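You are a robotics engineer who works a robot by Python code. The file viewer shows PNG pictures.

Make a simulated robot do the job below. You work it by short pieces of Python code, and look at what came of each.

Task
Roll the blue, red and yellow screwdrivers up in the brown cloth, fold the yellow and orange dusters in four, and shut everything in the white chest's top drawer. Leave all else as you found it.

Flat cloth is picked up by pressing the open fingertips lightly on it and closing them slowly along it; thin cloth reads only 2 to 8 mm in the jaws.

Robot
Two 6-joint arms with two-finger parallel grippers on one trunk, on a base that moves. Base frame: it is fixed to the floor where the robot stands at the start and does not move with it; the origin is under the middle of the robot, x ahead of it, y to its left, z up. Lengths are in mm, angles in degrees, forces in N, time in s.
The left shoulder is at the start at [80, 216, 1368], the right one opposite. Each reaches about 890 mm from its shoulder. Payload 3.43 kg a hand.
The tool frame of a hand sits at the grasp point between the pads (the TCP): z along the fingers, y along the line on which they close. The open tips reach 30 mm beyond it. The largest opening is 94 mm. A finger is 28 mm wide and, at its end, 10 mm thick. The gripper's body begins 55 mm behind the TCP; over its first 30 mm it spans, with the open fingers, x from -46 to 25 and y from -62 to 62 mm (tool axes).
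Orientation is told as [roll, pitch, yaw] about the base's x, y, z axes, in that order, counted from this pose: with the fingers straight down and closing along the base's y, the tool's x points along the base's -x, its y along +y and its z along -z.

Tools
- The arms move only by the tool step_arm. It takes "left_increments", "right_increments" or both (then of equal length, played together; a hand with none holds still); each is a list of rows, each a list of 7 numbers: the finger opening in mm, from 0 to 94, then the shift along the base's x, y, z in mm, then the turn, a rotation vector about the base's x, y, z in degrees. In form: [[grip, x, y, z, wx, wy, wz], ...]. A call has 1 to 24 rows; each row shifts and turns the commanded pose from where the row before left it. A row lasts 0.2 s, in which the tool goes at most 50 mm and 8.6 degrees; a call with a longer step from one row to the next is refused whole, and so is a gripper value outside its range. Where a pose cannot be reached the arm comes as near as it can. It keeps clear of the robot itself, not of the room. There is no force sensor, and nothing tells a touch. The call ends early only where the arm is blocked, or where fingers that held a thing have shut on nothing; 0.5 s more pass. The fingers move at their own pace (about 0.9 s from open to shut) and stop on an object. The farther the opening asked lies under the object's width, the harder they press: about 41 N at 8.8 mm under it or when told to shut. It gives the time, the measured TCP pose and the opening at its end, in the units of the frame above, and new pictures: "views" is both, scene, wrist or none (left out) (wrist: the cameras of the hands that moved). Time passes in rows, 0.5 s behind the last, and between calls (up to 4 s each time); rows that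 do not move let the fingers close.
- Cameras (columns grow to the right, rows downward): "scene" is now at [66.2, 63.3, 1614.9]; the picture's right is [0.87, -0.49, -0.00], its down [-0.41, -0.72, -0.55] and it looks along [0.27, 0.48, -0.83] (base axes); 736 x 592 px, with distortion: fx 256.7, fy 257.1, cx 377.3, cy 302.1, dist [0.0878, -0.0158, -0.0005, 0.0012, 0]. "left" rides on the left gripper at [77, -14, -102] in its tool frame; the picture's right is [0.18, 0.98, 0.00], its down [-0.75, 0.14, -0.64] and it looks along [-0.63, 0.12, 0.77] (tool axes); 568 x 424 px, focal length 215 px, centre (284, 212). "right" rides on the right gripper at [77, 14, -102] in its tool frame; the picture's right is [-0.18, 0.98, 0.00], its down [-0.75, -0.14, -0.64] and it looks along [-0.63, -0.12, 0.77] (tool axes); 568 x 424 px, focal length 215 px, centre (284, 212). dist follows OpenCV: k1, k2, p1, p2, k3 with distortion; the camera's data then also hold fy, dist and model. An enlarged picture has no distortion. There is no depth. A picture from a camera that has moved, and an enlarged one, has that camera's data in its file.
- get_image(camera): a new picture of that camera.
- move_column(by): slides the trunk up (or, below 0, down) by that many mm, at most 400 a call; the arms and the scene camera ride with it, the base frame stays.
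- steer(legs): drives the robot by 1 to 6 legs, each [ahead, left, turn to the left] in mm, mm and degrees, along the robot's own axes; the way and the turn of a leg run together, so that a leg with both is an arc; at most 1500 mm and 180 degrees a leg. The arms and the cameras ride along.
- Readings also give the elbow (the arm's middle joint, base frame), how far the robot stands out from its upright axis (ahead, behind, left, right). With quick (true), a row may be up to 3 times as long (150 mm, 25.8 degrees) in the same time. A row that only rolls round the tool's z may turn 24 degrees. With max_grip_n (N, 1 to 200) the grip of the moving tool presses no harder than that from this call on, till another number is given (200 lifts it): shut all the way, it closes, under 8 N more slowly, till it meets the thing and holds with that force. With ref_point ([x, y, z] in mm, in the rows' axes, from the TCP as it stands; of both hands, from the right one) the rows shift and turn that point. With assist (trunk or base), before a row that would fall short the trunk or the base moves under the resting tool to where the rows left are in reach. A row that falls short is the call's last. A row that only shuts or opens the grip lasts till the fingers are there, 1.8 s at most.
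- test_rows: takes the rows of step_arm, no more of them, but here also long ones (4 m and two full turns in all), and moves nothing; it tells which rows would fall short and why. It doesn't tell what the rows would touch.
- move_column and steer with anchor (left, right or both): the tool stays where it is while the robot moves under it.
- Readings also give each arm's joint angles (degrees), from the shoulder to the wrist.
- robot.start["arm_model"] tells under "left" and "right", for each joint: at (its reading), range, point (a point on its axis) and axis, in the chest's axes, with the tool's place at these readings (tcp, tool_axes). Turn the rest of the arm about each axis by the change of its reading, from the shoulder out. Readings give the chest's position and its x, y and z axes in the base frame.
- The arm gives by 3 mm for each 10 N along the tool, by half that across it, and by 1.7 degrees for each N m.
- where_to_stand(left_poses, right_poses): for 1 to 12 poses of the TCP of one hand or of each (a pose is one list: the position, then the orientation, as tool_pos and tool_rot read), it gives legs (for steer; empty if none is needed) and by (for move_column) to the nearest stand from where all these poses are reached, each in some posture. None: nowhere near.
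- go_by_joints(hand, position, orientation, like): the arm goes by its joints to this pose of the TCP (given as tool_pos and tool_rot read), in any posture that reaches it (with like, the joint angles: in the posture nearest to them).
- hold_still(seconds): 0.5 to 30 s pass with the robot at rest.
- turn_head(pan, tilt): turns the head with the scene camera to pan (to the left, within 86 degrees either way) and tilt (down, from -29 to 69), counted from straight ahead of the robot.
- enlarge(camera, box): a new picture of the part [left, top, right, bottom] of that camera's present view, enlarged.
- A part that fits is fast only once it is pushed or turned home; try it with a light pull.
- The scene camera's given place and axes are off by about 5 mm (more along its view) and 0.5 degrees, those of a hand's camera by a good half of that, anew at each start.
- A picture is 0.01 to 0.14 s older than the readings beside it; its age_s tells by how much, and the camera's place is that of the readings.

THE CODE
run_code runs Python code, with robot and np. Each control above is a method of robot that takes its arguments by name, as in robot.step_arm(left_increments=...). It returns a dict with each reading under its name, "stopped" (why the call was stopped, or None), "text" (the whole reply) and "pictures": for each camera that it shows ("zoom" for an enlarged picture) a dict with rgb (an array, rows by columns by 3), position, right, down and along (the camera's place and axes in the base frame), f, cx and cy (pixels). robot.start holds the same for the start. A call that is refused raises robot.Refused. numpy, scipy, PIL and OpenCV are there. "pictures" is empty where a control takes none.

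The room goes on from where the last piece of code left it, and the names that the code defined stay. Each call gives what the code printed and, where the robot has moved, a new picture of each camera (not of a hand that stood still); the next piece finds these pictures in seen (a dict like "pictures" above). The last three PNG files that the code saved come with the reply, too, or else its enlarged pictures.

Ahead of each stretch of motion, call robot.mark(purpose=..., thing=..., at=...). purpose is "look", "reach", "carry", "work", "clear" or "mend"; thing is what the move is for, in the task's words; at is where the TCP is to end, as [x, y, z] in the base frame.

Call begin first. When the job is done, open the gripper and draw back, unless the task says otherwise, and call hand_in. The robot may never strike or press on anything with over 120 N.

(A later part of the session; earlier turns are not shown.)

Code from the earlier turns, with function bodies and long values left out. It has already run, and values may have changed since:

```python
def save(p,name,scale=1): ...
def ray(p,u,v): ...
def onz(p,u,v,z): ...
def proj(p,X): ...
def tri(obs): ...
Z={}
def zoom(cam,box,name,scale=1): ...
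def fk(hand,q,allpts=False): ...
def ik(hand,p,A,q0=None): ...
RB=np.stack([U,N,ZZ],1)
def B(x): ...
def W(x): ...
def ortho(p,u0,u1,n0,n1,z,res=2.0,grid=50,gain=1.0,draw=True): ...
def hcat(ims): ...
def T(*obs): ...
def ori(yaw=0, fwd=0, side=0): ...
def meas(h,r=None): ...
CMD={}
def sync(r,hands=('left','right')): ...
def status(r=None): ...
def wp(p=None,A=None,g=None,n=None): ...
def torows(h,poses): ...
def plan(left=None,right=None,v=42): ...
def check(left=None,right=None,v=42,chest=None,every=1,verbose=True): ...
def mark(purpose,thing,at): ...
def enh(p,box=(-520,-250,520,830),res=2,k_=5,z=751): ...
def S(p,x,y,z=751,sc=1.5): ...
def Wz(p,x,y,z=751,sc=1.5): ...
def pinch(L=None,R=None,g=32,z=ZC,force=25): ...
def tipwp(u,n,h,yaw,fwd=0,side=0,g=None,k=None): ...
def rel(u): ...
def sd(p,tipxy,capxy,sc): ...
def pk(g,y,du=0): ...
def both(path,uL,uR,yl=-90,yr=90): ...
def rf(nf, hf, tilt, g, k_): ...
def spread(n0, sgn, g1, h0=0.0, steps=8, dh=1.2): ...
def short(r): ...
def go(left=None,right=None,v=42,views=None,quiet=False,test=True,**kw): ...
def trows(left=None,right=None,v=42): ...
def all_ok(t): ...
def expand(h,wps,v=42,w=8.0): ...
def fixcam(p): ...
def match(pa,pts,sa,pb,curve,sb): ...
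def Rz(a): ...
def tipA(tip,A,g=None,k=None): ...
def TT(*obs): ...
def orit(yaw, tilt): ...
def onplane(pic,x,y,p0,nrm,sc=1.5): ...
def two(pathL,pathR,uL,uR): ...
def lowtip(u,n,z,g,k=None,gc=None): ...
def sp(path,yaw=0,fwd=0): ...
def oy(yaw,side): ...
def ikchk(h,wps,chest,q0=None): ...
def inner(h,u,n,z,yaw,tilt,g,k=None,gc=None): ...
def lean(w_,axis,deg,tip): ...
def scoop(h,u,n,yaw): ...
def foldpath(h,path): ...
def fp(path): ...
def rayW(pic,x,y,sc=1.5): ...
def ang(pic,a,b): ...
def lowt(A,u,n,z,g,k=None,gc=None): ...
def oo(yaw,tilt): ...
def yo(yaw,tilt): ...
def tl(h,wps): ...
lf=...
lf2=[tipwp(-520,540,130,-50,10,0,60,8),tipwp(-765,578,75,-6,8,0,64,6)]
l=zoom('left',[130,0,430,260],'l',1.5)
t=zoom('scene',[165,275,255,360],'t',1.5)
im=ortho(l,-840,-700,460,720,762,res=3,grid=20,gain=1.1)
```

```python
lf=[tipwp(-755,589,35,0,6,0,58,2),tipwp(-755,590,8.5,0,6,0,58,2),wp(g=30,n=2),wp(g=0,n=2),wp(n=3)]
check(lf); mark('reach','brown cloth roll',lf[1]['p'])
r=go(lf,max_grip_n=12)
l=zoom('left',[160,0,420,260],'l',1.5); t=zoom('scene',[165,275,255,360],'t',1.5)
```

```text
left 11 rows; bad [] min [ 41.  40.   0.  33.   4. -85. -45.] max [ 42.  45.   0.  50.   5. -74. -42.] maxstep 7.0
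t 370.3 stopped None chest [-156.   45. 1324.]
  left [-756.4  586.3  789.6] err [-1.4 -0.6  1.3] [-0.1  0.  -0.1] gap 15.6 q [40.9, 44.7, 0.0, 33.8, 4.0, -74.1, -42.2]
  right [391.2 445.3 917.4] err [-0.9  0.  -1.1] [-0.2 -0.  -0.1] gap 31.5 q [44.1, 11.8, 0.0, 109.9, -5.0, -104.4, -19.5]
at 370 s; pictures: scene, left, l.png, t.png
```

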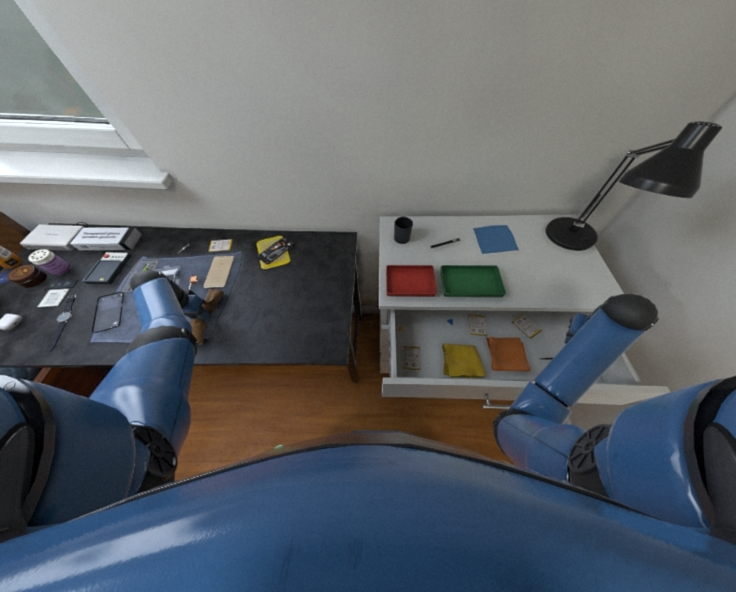

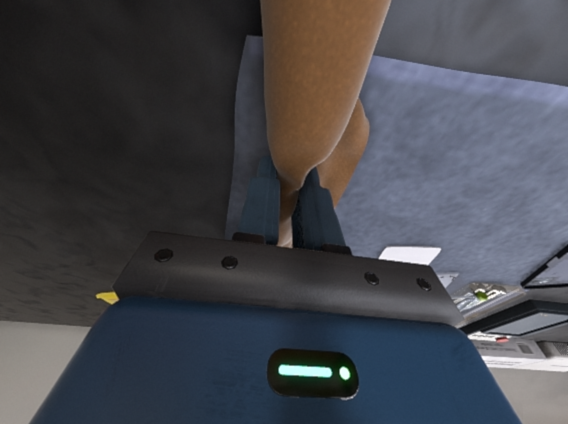

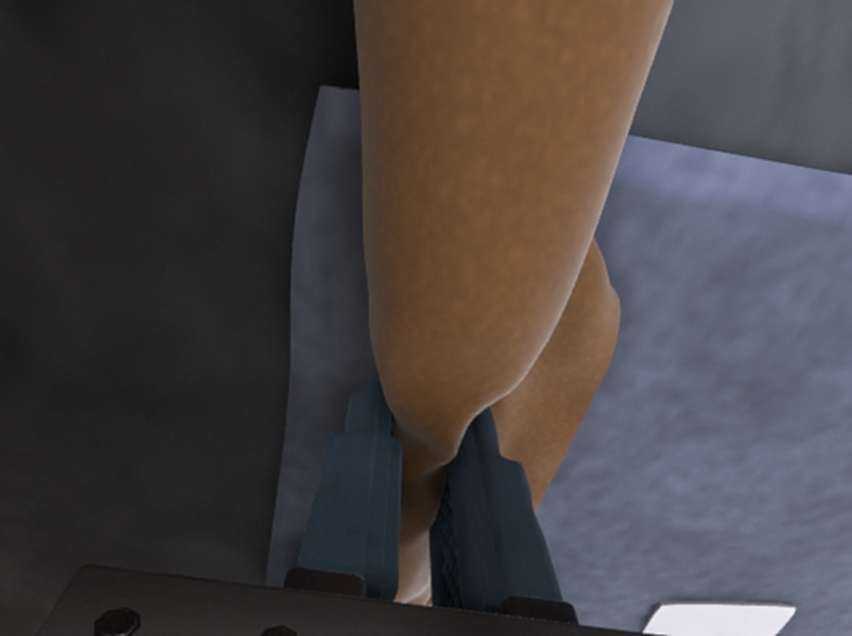

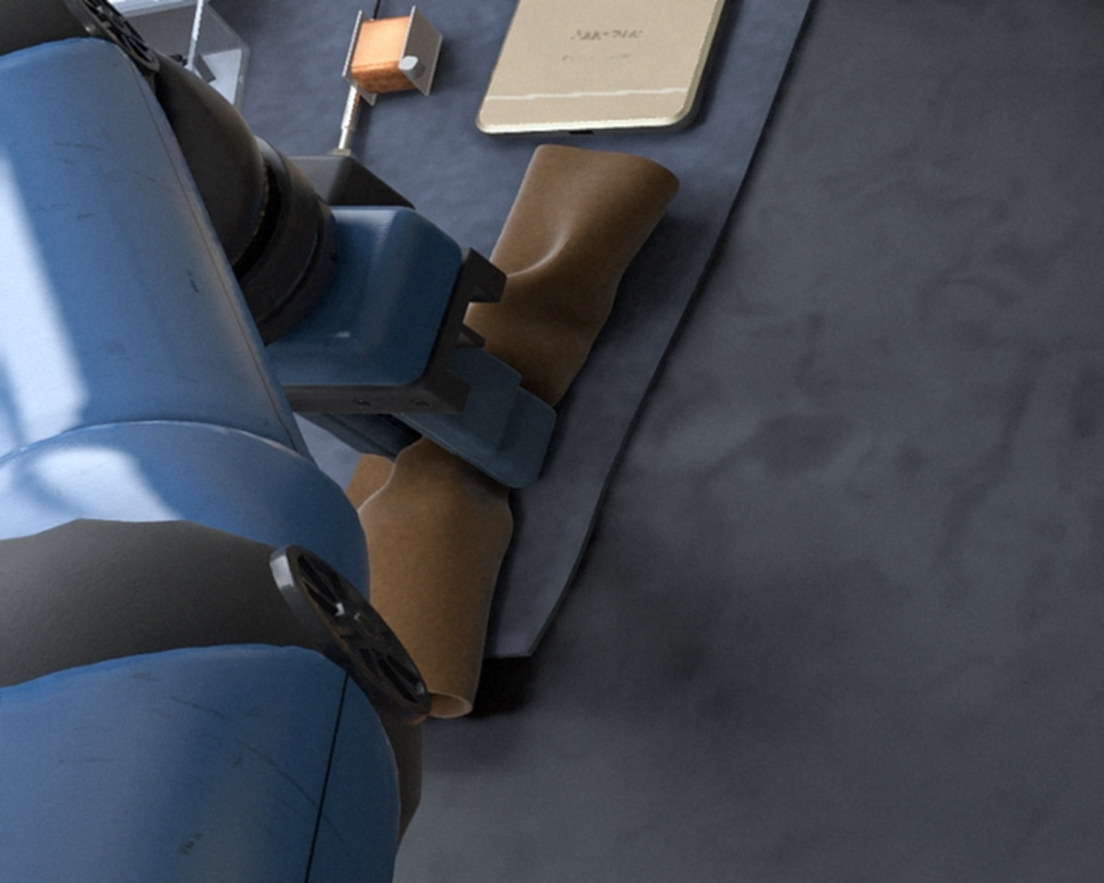

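```python
lf=[tipwp(-755,590,25,0,6,0,0,2),tipwp(-735,582,70,0,6,0,0,2),tipwp(-600,545,125,0,7,0,0,4),tipwp(-450,515,140,0,8,0,0,4)]
lf2=[tipwp(-200,480,140,0,9,0,0,6),tipwp(-10,468,135,0,8,0,0,5)]
check(lf+lf2); t_=trows(lf+lf2); mark('carry','brown cloth roll',[38,487,722])
r=go(lf)
l=zoom('left',[130,0,450,280],'l',1.5); t=zoom('scene',[160,255,340,385],'t',1.5); r_=zoom('right',[300,0,568,260],'r',1.5)
```

```text
left 23 rows; bad [(10, 4), (11, 7), (12, 7), (13, 7), (14, 7), (15, 7), (16, 7), (17, 6), (18, 5), (19, 3)] min [ -50.    3.    0.   37.   -6. -115.  -42.] max [ 41.  44.   0. 122.   4. -76.  47.] maxstep 12.0
23 left hand would fall short: row 11, 12 (row 11: joint 5 at its end (1 is at the shoulder); short by 10.0 mm and 0.0 degrees; another posture of the arm reaches the last pose; with assist the robot looks for a place from which the rows are in reach)
TEST left hand would fall short: row 11, 12 (row 11: joint 5 at its end (1 is at the shoulder); short by 10.0 mm and 0.0 degrees; the last pose is in reach with the trunk moved by 50.0 mm; with assist the robot looks for a place from which the rows are in reach)
Traceback (most recent call last):
  File "code186", line 4, in <module>
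    r=go(lf)
  File "code56", line 12, in go
    print('TEST',t['text']); raise RuntimeError('rows would fall short')
                             ^^^^^^^^^^^^^^^^^^^^^^^^^^^^^^^^^^^^^^^^^^^
RuntimeError: rows would fall short
at 370 s; pictures: scene
```

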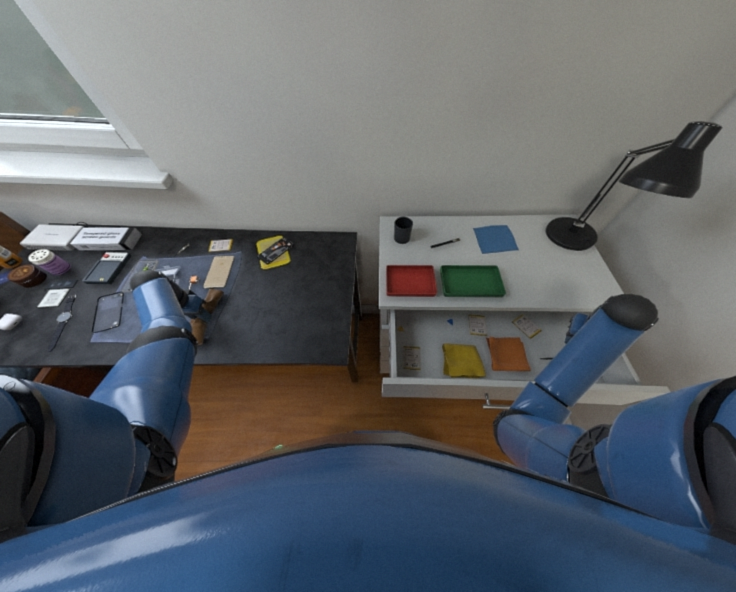

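```python
def ro(yaw,f=7): return Rz(yaw)@ori(0,f,0)
lf=[tipwp(-755,590,25,0,6,0,0,2),tipwp(-735,582,65,0,6,0,0,2),tipA([-600,540,845],ro(-12,8),0,4),tipA([-450,505,855],ro(-25,9),0,4)]
lf2=[tipA([-200,468,857],ro(-40,9),0,6),tipA([0,468,855],ro(-40,8),0,5),tipA([5,468,775],ro(-40,7),0,3),tipA([2,488,765],ro(0,6),0,5)]
check(lf+lf2); t_=trows(lf+lf2[:2]); mark('carry','brown cloth roll',[38,487,722])
r=go(lf)
l=zoom('left',[130,0,450,280],'l',1.5); t=zoom('scene',[160,255,340,385],'t',1.5); r_=zoom('right',[300,0,568,260],'r',1.5)
```

```text
left 31 rows; bad [] min [ -48.    0.    0.   37.   -4. -112.  -42.] max [ 41.  44.   0. 120.   6. -76.  48.] maxstep 12.0
23 every row is in reach
t 373.7 stopped None chest [-156.   45. 1324.]
  left [-454.3  499.5  885.2] err [-2.3 -1.2  0.6] [ 0.  -0.2  0.1] gap 14.6 q [15.4, 4.3, 0.0, 114.8, 6.5, -112.2, -37.7]
  right [391.1 445.4 917.4] err [-0.9  0.1 -1.1] [-0.2 -0.  -0.1] gap 31.5 q [44.1, 11.8, 0.0, 109.9, -5.0, -104.4, -19.5]
at 375 s; pictures: scene, left, l.png, t.png, r.png
```

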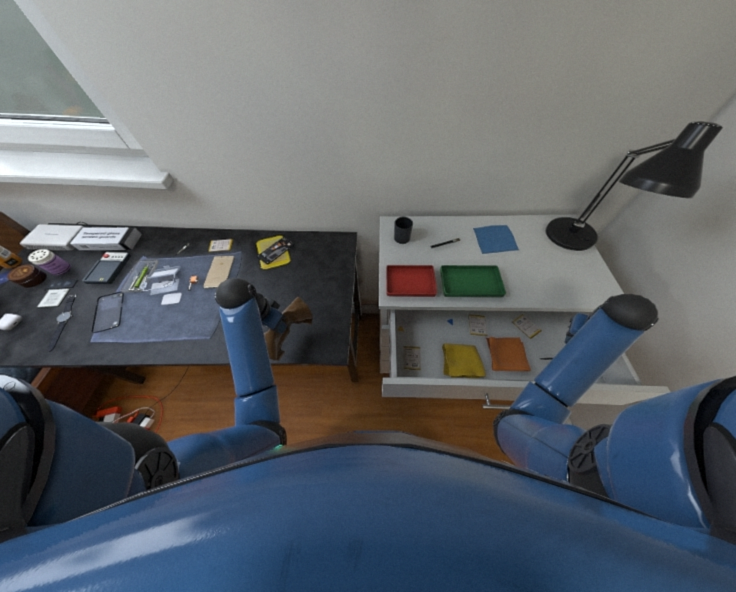

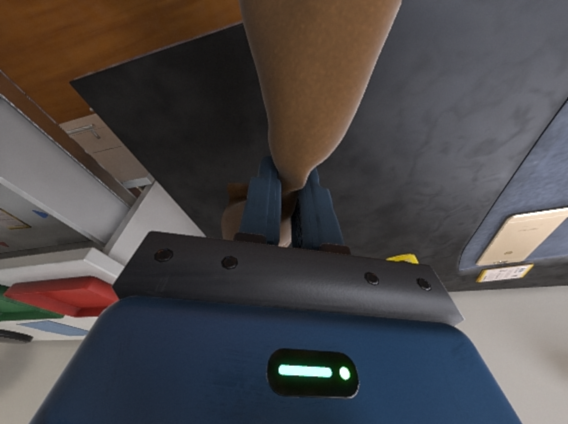

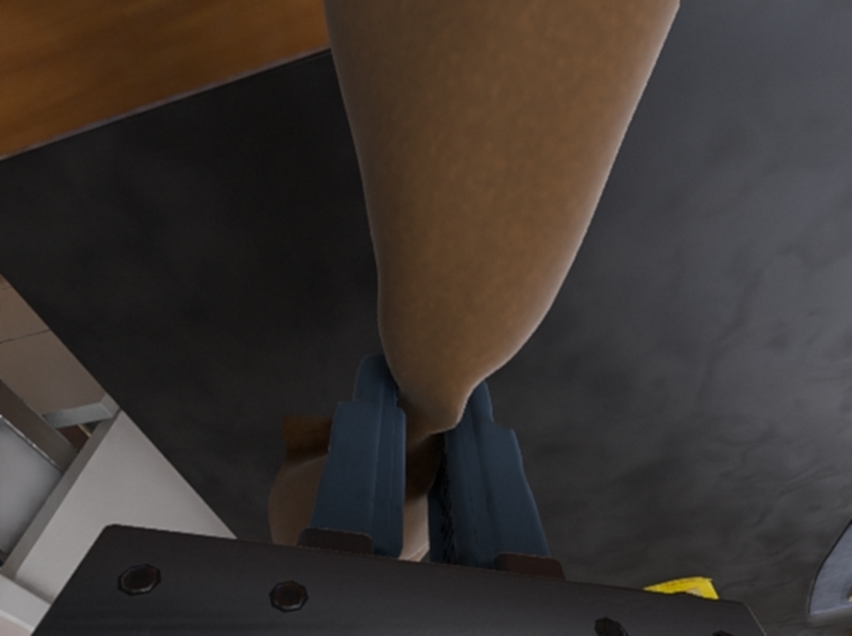

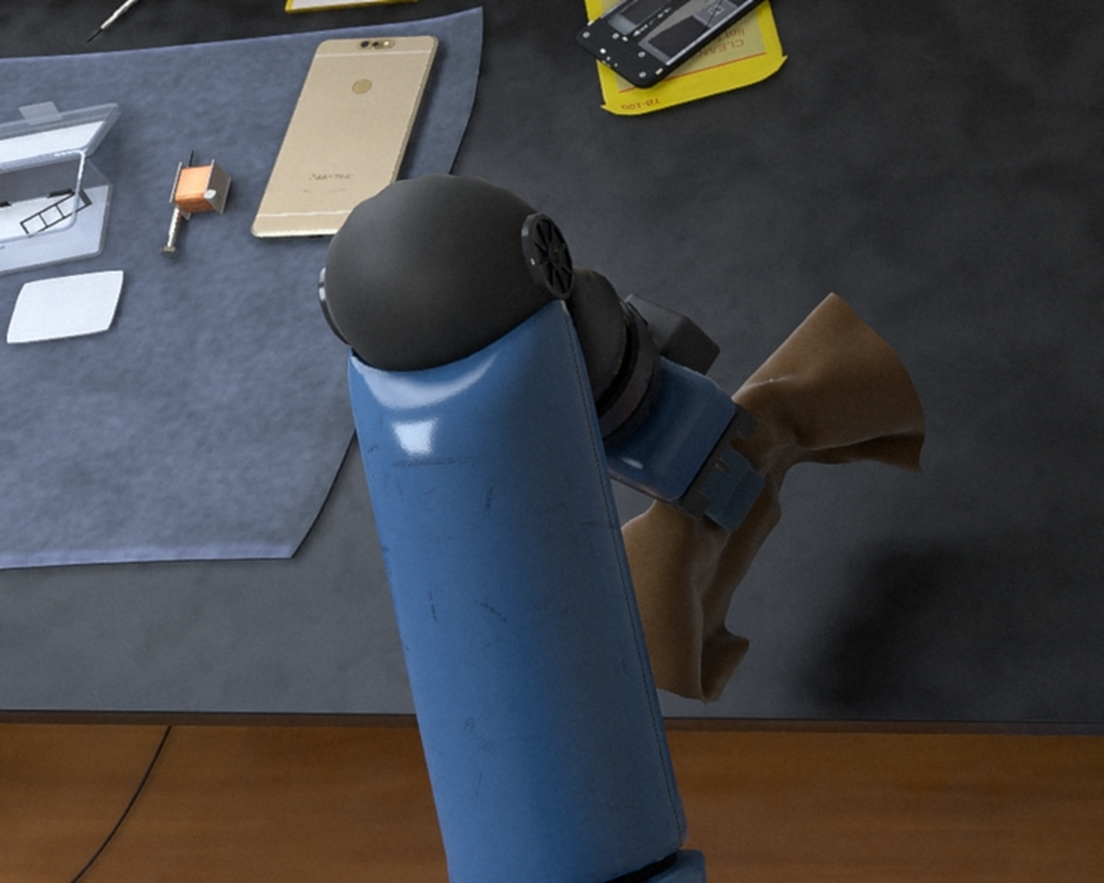

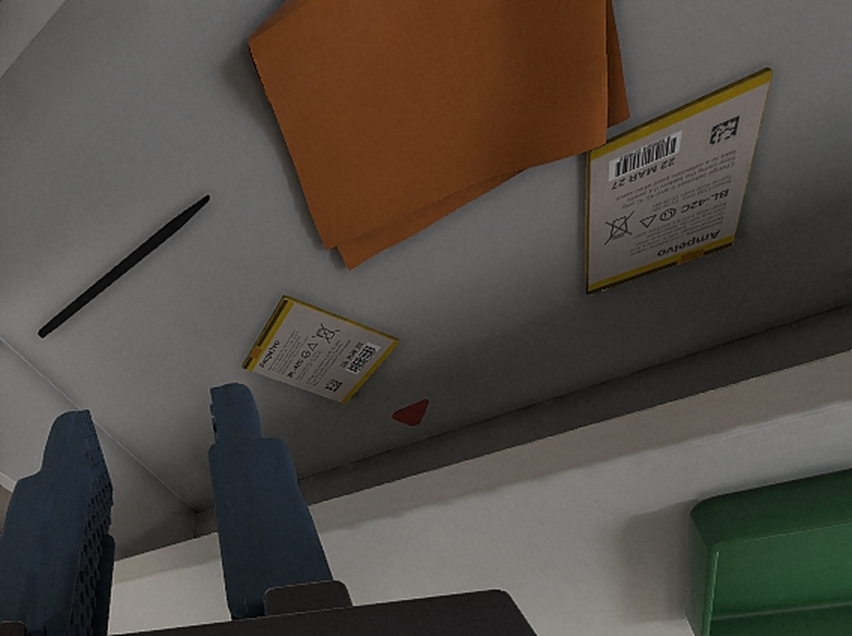

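```python
status()
print(lf2)
p=robot.get_image(camera='scene')['pictures']['scene']
save(p,'s0.png') if False else None
```

```text
t 373.7 stopped None chest [-156.   45. 1324.]
  left [-454.3  499.5  885.2] err [-2.3 -1.2  0.6] [ 0.  -0.2  0.1] gap 14.6 q [15.4, 4.3, 0.0, 114.8, 6.5, -112.2, -37.7]
  right [391.1 445.4 917.4] err [-0.9  0.1 -1.1] [-0.2 -0.  -0.1] gap 31.5 q [44.1, 11.8, 0.0, 109.9, -5.0, -104.4, -19.5]
[{'p': array([-203. ,  464.4,  886.6]), 'A': array([[-0.6, -0.8,  0.1],
       [-0.8,  0.6,  0.1],
       [-0.2,  0. , -1. ]]), 'g': 0, 'n': 6}, {'p': array([ -2.7, 464.8, 884.7]), 'A': array([[-0.6, -0.8,  0.1],
       [-0.8,  0.6,  0.1],
       [-0.1,  0. , -1. ]]), 'g': 0, 'n': 5}, {'p': array([  2.6, 465.2, 804.8]), 'A': array([[-0.6, -0.8,  0.1],
       [-0.8,  0.6,  0.1],
       [-0.1,  0. , -1. ]]), 'g': 0, 'n': 3}, {'p': array([  2. , 484.9, 794.8]), 'A': array([[ 0. , -1. ,  0. ],
       [-1. ,  0. ,  0.1],
       [-0.1,  0. , -1. ]]), 'g': 0, 'n': 5}]
at 375 s; pictures: none, as the robot has not moved
```

```python
ps=robot.get_image(camera='scene')['pictures']['scene']; save(ps,'s0.png',1.5)
pl=robot.get_image(camera='left')['pictures']['left']; save(pl,'l0.png',1.5)
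zoom('scene',[355,275,675,435],'zd')
```

```text
at 375 s; pictures: s0.png, l0.png, zd.png
```

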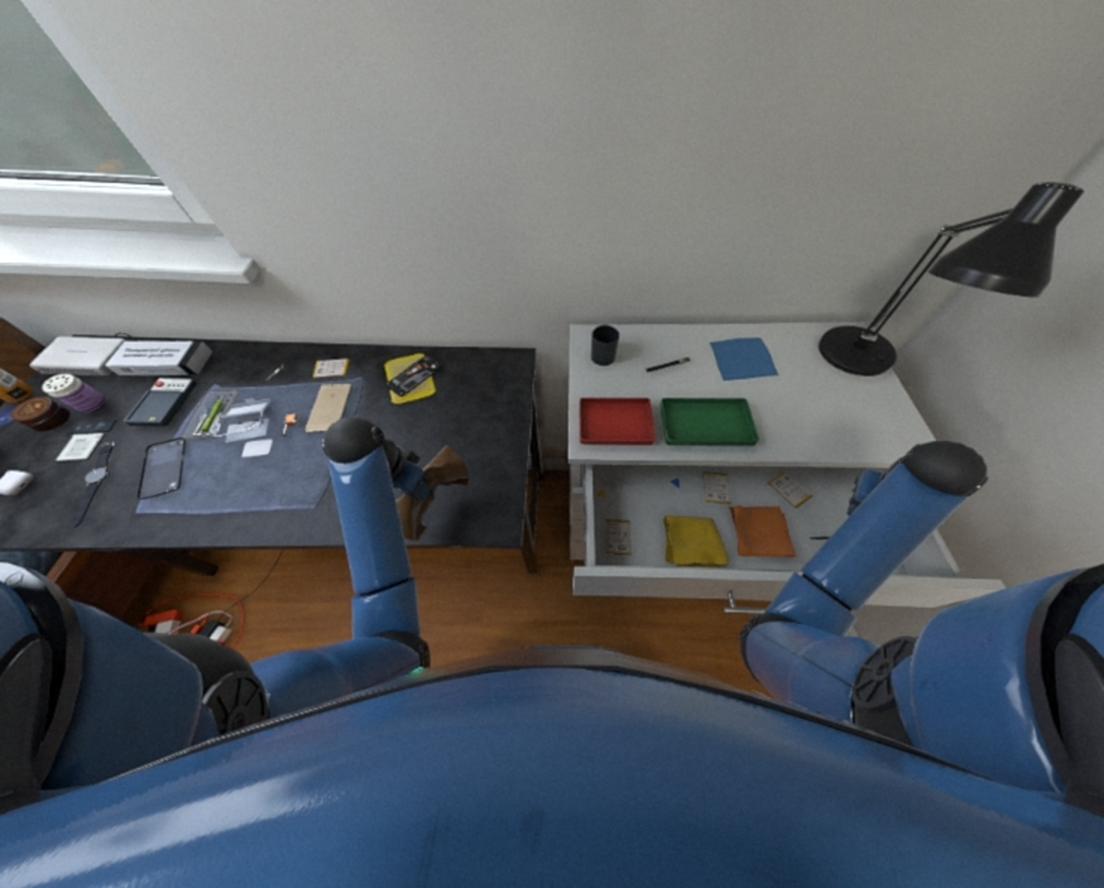

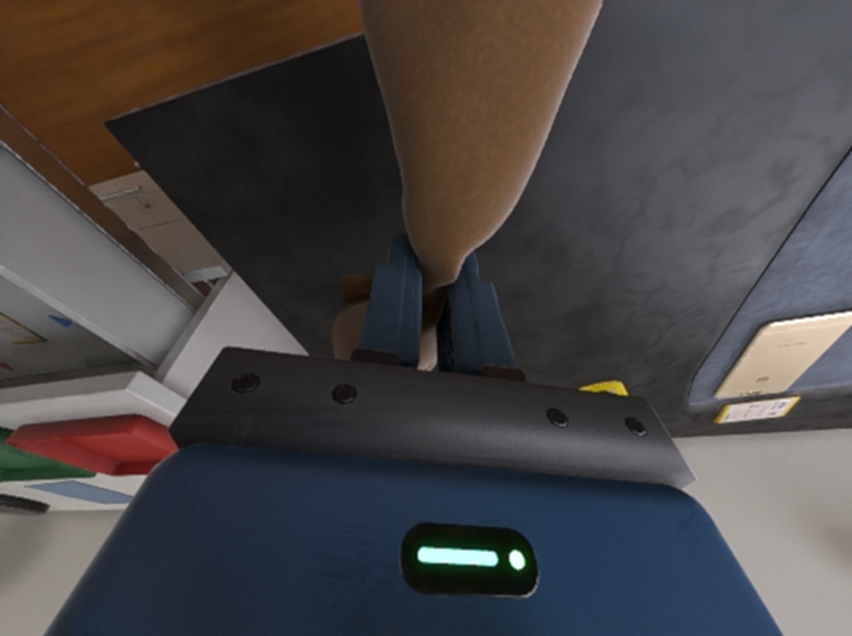

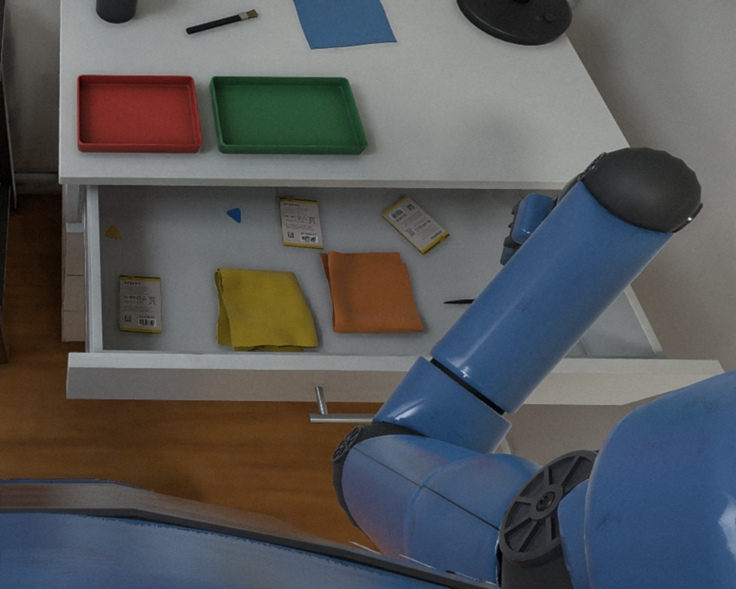

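```python
zoom('scene',[245,275,335,375],'zr')
print(CMD['left'])
```

```text
[array([-452. ,  500.7,  884.6]), array([[-0.4, -0.9,  0.1],
       [-0.9,  0.4,  0.1],
       [-0.2,  0. , -1. ]]), 0.0]
at 375 s; pictures: zr.png
```

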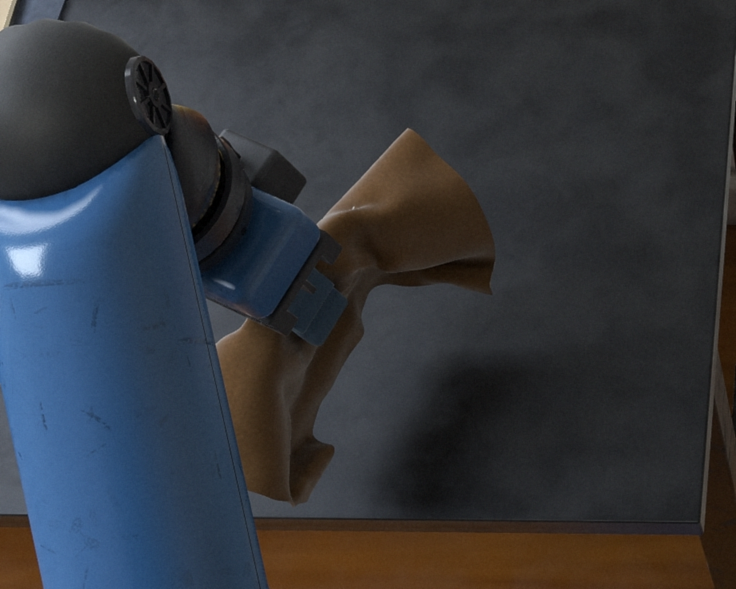

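```python
check(left=lf2)
mark('carry','screwdrivers rolled in the brown cloth',[38,487,721])
r=go(left=lf2[:3],max_grip_n=12,views='both')
zoom('scene',[360,290,480,400],'zr')
```

```text
left 19 rows; bad [] min [ -48.    0.    0.   70.   -4. -112.  -34.] max [  9.  25.   0. 120.   6. -90.  48.] maxstep 8.0
t 378.3 stopped None chest [-156.   45. 1324.]
  left [  1.  464.2 804.9] err [-1.6 -1.   0.1] [ 0.2 -0.1 -0.3] gap 14.6 q [-48.3, 20.1, 0.0, 78.6, -1.0, -91.6, 7.7]
  right [391.3 445.6 917.3] err [-0.7  0.4 -1.2] [-0.2 -0.  -0.1] gap 31.5 q [44.1, 11.8, 0.0, 109.9, -5.0, -104.4, -19.5]
at 379 s; pictures: scene, left, zr.png
```

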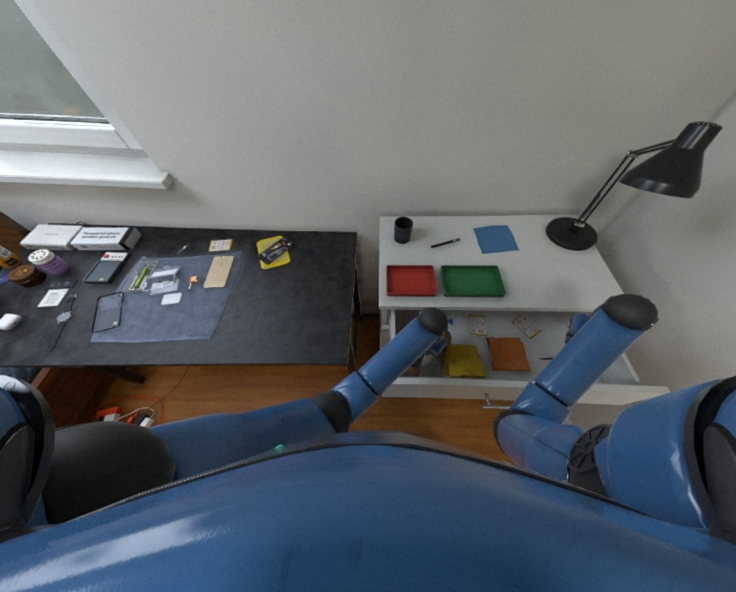

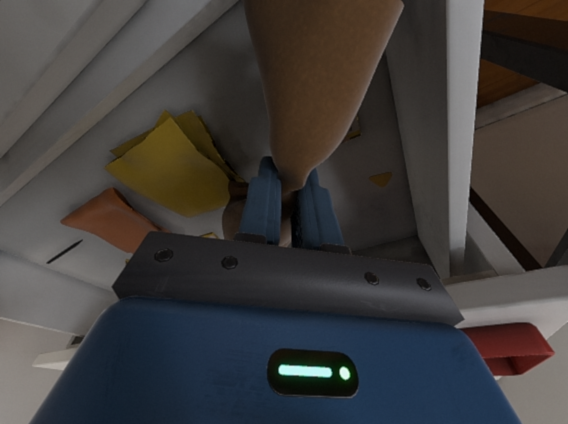

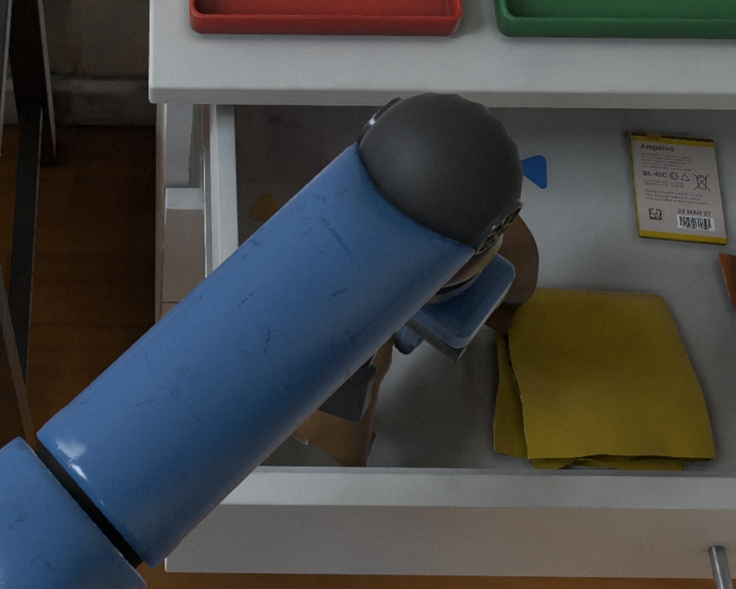

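```python
pr=robot.get_image(camera='right')['pictures']['right']; save(pr,'r0.png',1.5)
print(CMD['right'], W(pr['position']), RB.T@np.array(pr['along']))
```

```text
[array([392. , 445.3, 918.5]), array([[-0.4, -0.9,  0.3],
       [-0.9,  0.5,  0.2],
       [-0.3, -0.2, -1. ]]), 32.0] [319.7 368.6 991.6] [ 0.6  0.6 -0.5]
at 379 s; pictures: r0.png
```

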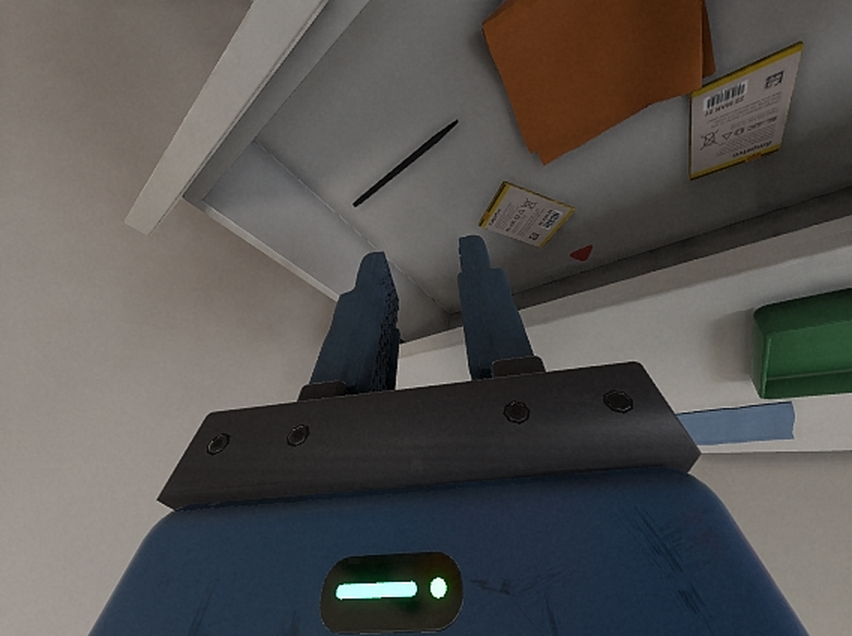

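```python
r=go(left=[tipA([0,488,768],ro(0,6),0,5)],max_grip_n=12,views='both')
zoom('scene',[360,290,480,400],'zr')
```

```text
t 380.2 stopped None chest [-156.   45. 1324.]
  left [ -2.  484.  798.4] err [-2.  -0.9  0.6] [ 0.3 -0.3 -0. ] gap 14.2 q [-47.8, 23.8, 0.0, 71.9, -4.4, -91.2, 47.3]
  right [391.  445.5 917.4] err [-1.   0.3 -1.1] [-0.2 -0.  -0.1] gap 31.5 q [44.1, 11.8, 0.0, 109.9, -5.0, -104.4, -19.5]
at 381 s; pictures: scene, left, zr.png
```

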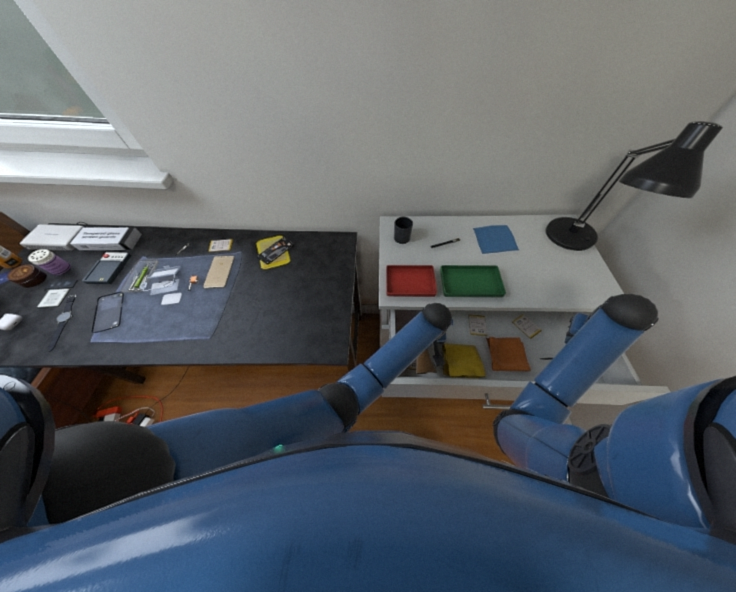

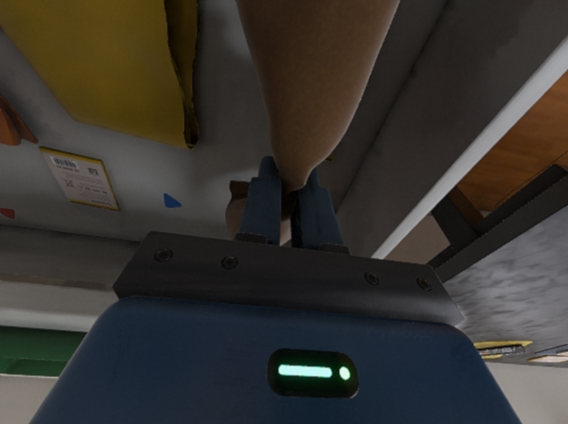

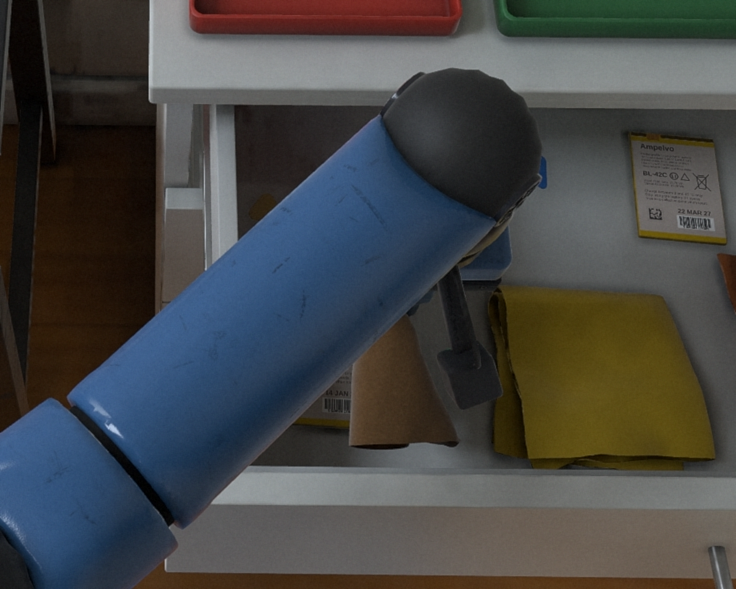

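```python
z=Z['zr']
for nm,x,y in (('nearL',350,445),('nearR',458,443),('mid',410,447)):
    for zz in (790,770,750,720): print(nm,zz,S(z,x,y,zz,1))
print('yellow',S(z,497,452,688,1),S(z,490,295,688,1),'batt',S(z,350,427,687,1))
pl=seen['left'] if False else r['pictures']['left']
zoom('left',[190,120,370,260],'zl')
```

```text
nearL 790 [-35.4 384.3 790. ]
nearL 770 [-32.4 390.3 770. ]
nearL 750 [-29.4 396.4 750. ]
nearL 720 [-24.9 405.5 720. ]
nearR 790 [ 25.8 385.7 790. ]
nearR 770 [ 30.3 391.8 770. ]
nearR 750 [ 34.9 397.9 750. ]
nearR 720 [ 41.8 407.  720. ]
mid 790 [ -1.6 383.3 790. ]
mid 770 [  2.3 389.3 770. ]
mid 750 [  6.1 395.4 750. ]
mid 720 [ 11.9 404.4 720. ]
yellow [ 73.2 411.1 688. ] [ 82.5 518.1 688. ] batt [-19.  427.2 687. ]
at 381 s; pictures: zl.png
```

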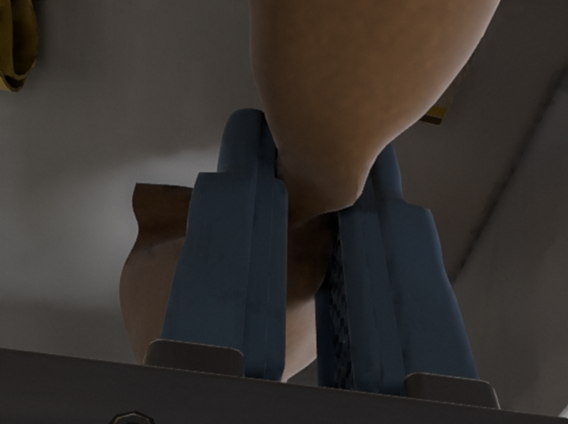

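```python
z=Z['zl']
def rayW(p,x,y):
    d=np.array(p['along'])+(x-p['cx'])/p['f']*np.array(p['right'])+(y-p['cy'])/p['f']*np.array(p['down'])
    return W(p['position']),RB.T@d
for x,y in ((133,185),(190,187),(120,280),(140,350)):
    o,d=rayW(z,x,y)
    print((x,y),[ (o+d*(nn-o[1])/d[1]).round(0) for nn in (570,585,600)])
```

```text
(133, 185) [array([ 52., 570., 683.]), array([ 56., 585., 665.]), array([ 59., 600., 647.])]
(190, 187) [array([ 30., 570., 678.]), array([ 31., 585., 660.]), array([ 33., 600., 642.])]
(120, 280) [array([ 46., 570., 735.]), array([ 49., 585., 722.]), array([ 52., 600., 708.])]
(140, 350) [array([ 34., 570., 764.]), array([ 36., 585., 753.]), array([ 38., 600., 742.])]
at 381 s; pictures: none, as the robot has not moved
```

```python
zz=robot.enlarge(camera='scene',box=[245,275,335,375])['pictures']['zoom']
o1,d1=rayW(zz,490,293)
o2,d2=rayW(Z['zl'],133,185)
p_now=np.array([-2.,484.,798.4]);A_now=ro(0,6); p_old=np.array([-454.3,499.5,885.2]);A_old=ro(-25,9)
R_=A_old@A_now.T
o2o=p_old+R_@(o2-p_now); d2o=R_@d2
M=np.array([d1,-d2o]).T; s=np.linalg.lstsq(M,o2o-o1,rcond=None)[0]
a=o1+s[0]*d1;b=o2o+s[1]*d2o; print(a,b)
print('now',p_now+R_.T@((a+b)/2-p_old))
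```

```text
[-378.7  541.4  795.4] [-379.2  543.3  796.5]
now [ 48.2 549.9 705.6]
at 381 s; pictures: 598_zoom.png
```

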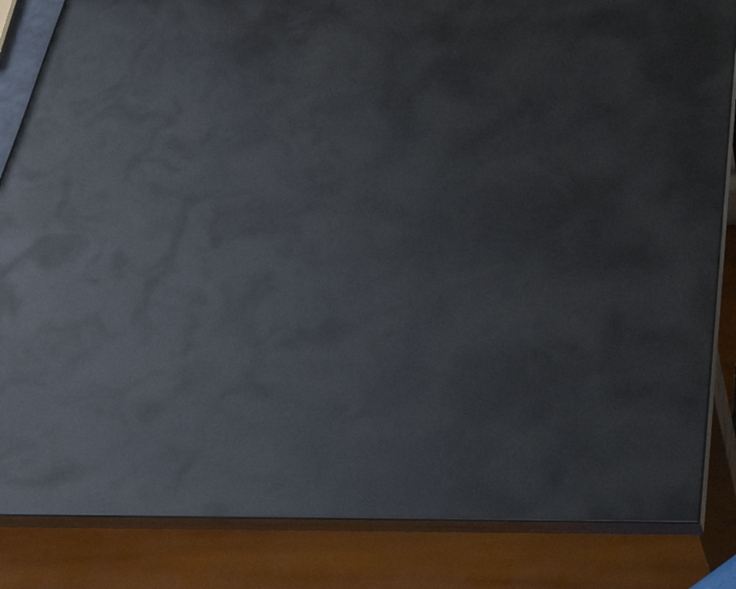

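```python
A=ro(0,6)
ws=[tipA([-24,490,752],A,0,2),tipA([-20,490,738],A,0,1),tipA([5,490,720],A,0,2),tipA([30,490,706],A,0,2),tipA([42,490,697],A,0,2)]
check(left=ws)
mark('carry','screwdrivers rolled in the brown cloth',[41,487,722])
r=go(left=ws,max_grip_n=12,views='both')
zoom('scene',[380,300,480,390],'zr')
```

```text
left 9 rows; bad [] min [-51.  22.   0.  39.  -5. -90.  45.] max [-46.  35.   0.  72.  -4. -71.  52.] maxstep 6.0
t 383.1 stopped None chest [-156.   45. 1324.]
  left [ 39.5 486.  727.5] err [-2.5 -0.9  0.7] [ 0.3 -0.1 -0.3] gap 14.2 q [-50.7, 34.1, 0.0, 41.7, -5.0, -71.7, 51.6]
  right [391.2 445.5 917.3] err [-0.9  0.2 -1.2] [-0.2 -0.  -0.1] gap 31.5 q [44.1, 11.8, 0.0, 109.9, -5.0, -104.4, -19.5]
at 383 s; pictures: scene, left, zr.png
```

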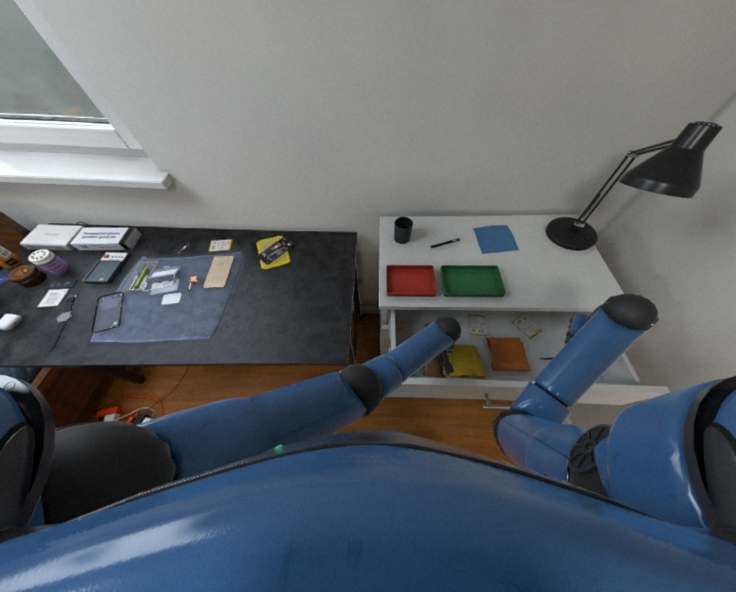

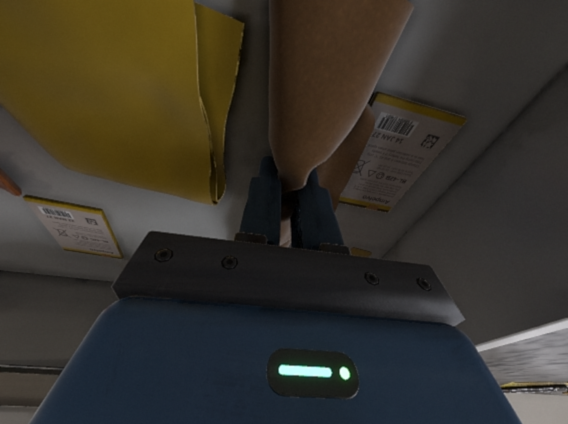

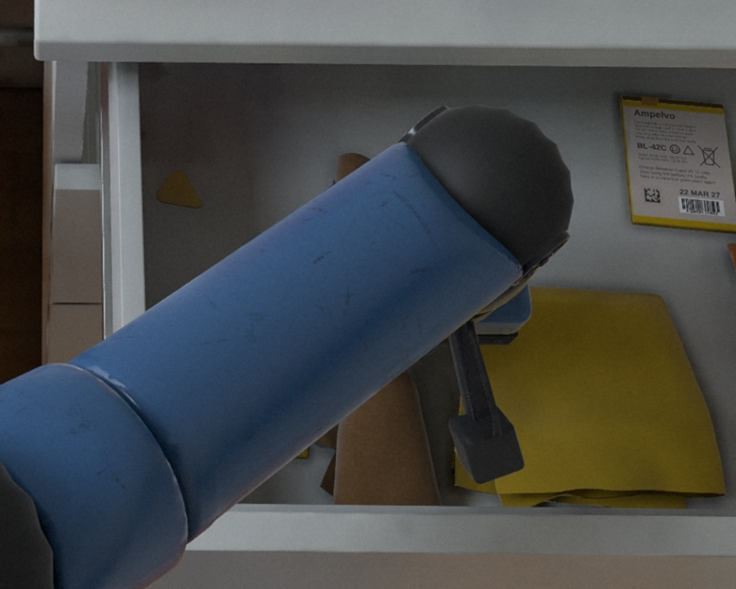

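```python
z=zoom('left',[230,40,450,260],'zl')
pl=r['pictures']['left']
for nm,x,y in (('tail1',376,110),('tail2',340,200),('tail0',368,105),('battBR',465,118),('battTL',388,211),('battBL',374,93),('yel',243,22),('yel2',222,203)):
    print(nm,Wz(pl,x,y,688,1))
```

```text
tail1 [ -6.4 437.8 688. ]
tail2 [-11.9 510.5 688. ]
tail0 [ -0.6 436.  688. ]
battBR [-60.7 432.2 688. ]
battTL [-57.3 514.6 688. ]
battBL [ -0.9 429.5 688. ]
yel [ 72.8 412.6 688. ]
yel2 [ 85.5 533.8 688. ]
at 383 s; pictures: zl.png
```

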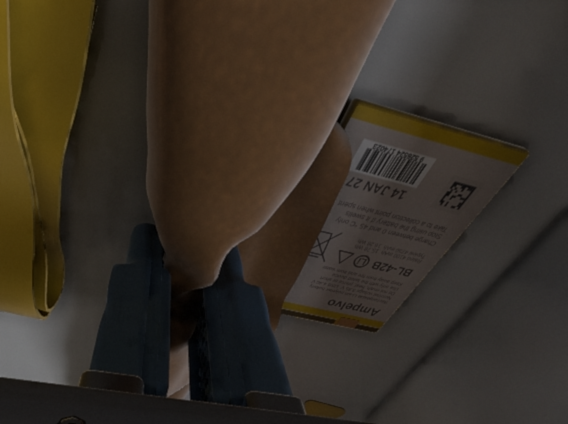

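```python
from scipy.spatial.transform import Rotation as Rot_
def Ry_(a): return Rot_.from_euler('y',a,degrees=True).as_matrix()
A=ro(0,6)
def ctr(u,z,tilt,g=0,k=None,n=490):
    A_=Ry_(-tilt)@A
    return tipA(np.array([u,n,z+10.])+10*A_[:,2],A_,g,k)
ws=[ctr(55,697,0,0,1),ctr(48,695,8,0,1),ctr(41,695,15,0,1),ctr(35,695,22,0,2)]
check(left=ws)
mark('work','screwdrivers rolled in the brown cloth',ws[-1]['p'])
r=go(left=ws,max_grip_n=12,views='both')
zoom('scene',[380,300,480,390],'zr')
z=zoom('left',[200,40,450,260],'zl')
```

```text
left 5 rows; bad [] min [-51.  21.   0.  32.  -5. -68.  40.] max [-44.  39.   0.  60.  13. -62.  53.] maxstep 15.0
t 384.7 stopped None chest [-157.   45. 1324.]
  left [ 25.3 487.5 724.1] err [-2.2 -0.5  0.7] [ 0.   0.  -0.3] gap 14.2 q [-43.4, 20.4, 0.0, 60.9, 13.1, -62.2, 40.0]
  right [390.6 445.4 917.8] err [-1.4  0.2 -0.7] [-0.1 -0.  -0.1] gap 31.5 q [44.1, 11.8, 0.0, 109.9, -5.0, -104.4, -19.5]
at 385 s; pictures: scene, left, zr.png, zl.png
```

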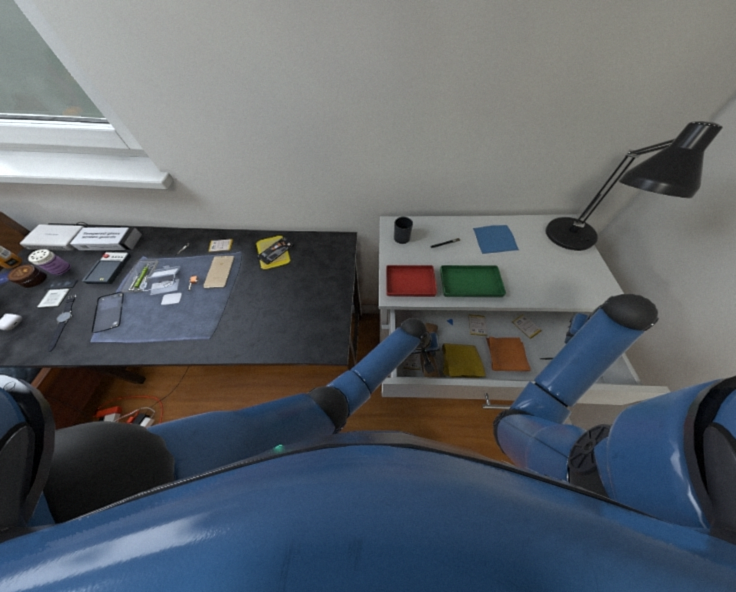

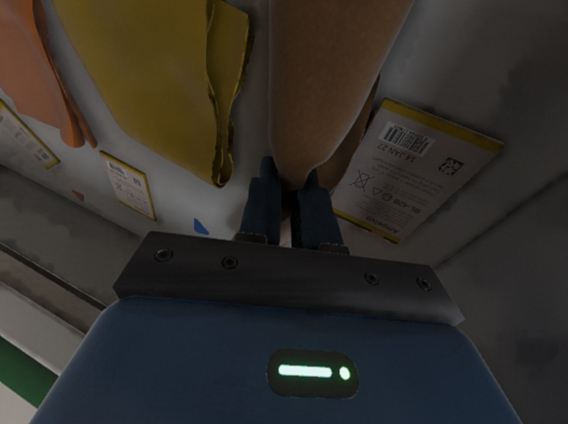

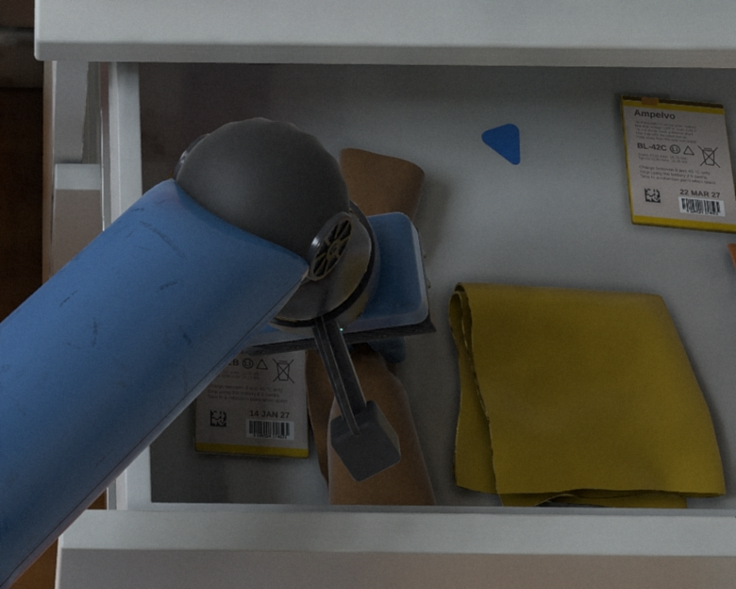

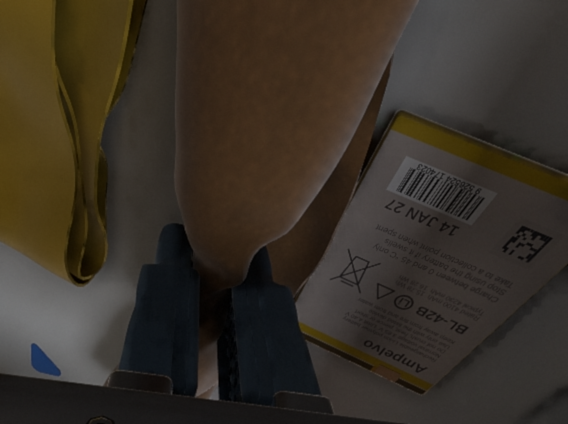

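```python
w0=ctr(35,694,22,0,1); w1=ctr(35,696,22,30,1); w2=ctr(35,697,22,44,1)
A2=w2['A']; p2=w2['p']
w3=wp(p2-45*A2[:,2],A2,44,2)
w4=tipA([-5,480,800],Ry_(-12)@ro(0,6),44,2)
ws=[w0,w1,w2,wp(p2,A2,44,1),w3,w4]
check(left=ws)
mark('clear','screwdrivers rolled in the brown cloth',w4['p'])
r=go(left=ws,max_grip_n=12,views='both')
zoom('scene',[380,300,480,390],'zr')
z=zoom('left',[130,0,450,240],'zl')
```

```text
left 8 rows; bad [] min [-44.  16.   0.  60.   4. -91.  40.] max [-42.  21.   0.  86.  13. -62.  45.] maxstep 10.0
t 387.1 stopped None chest [-156.   45. 1324.]
  left [-13.9 475.5 830.1] err [-2.7 -1.4  0.9] [ 0.2 -0.2 -0.1] gap 44.3 q [-44.0, 16.5, 0.0, 87.6, 4.4, -91.2, 44.9]
  right [391.  445.4 917.5] err [-1.1  0.1 -1. ] [-0.2 -0.  -0.1] gap 31.5 q [44.1, 11.8, 0.0, 109.9, -5.0, -104.4, -19.5]
at 387 s; pictures: scene, left, zr.png, zl.png
```

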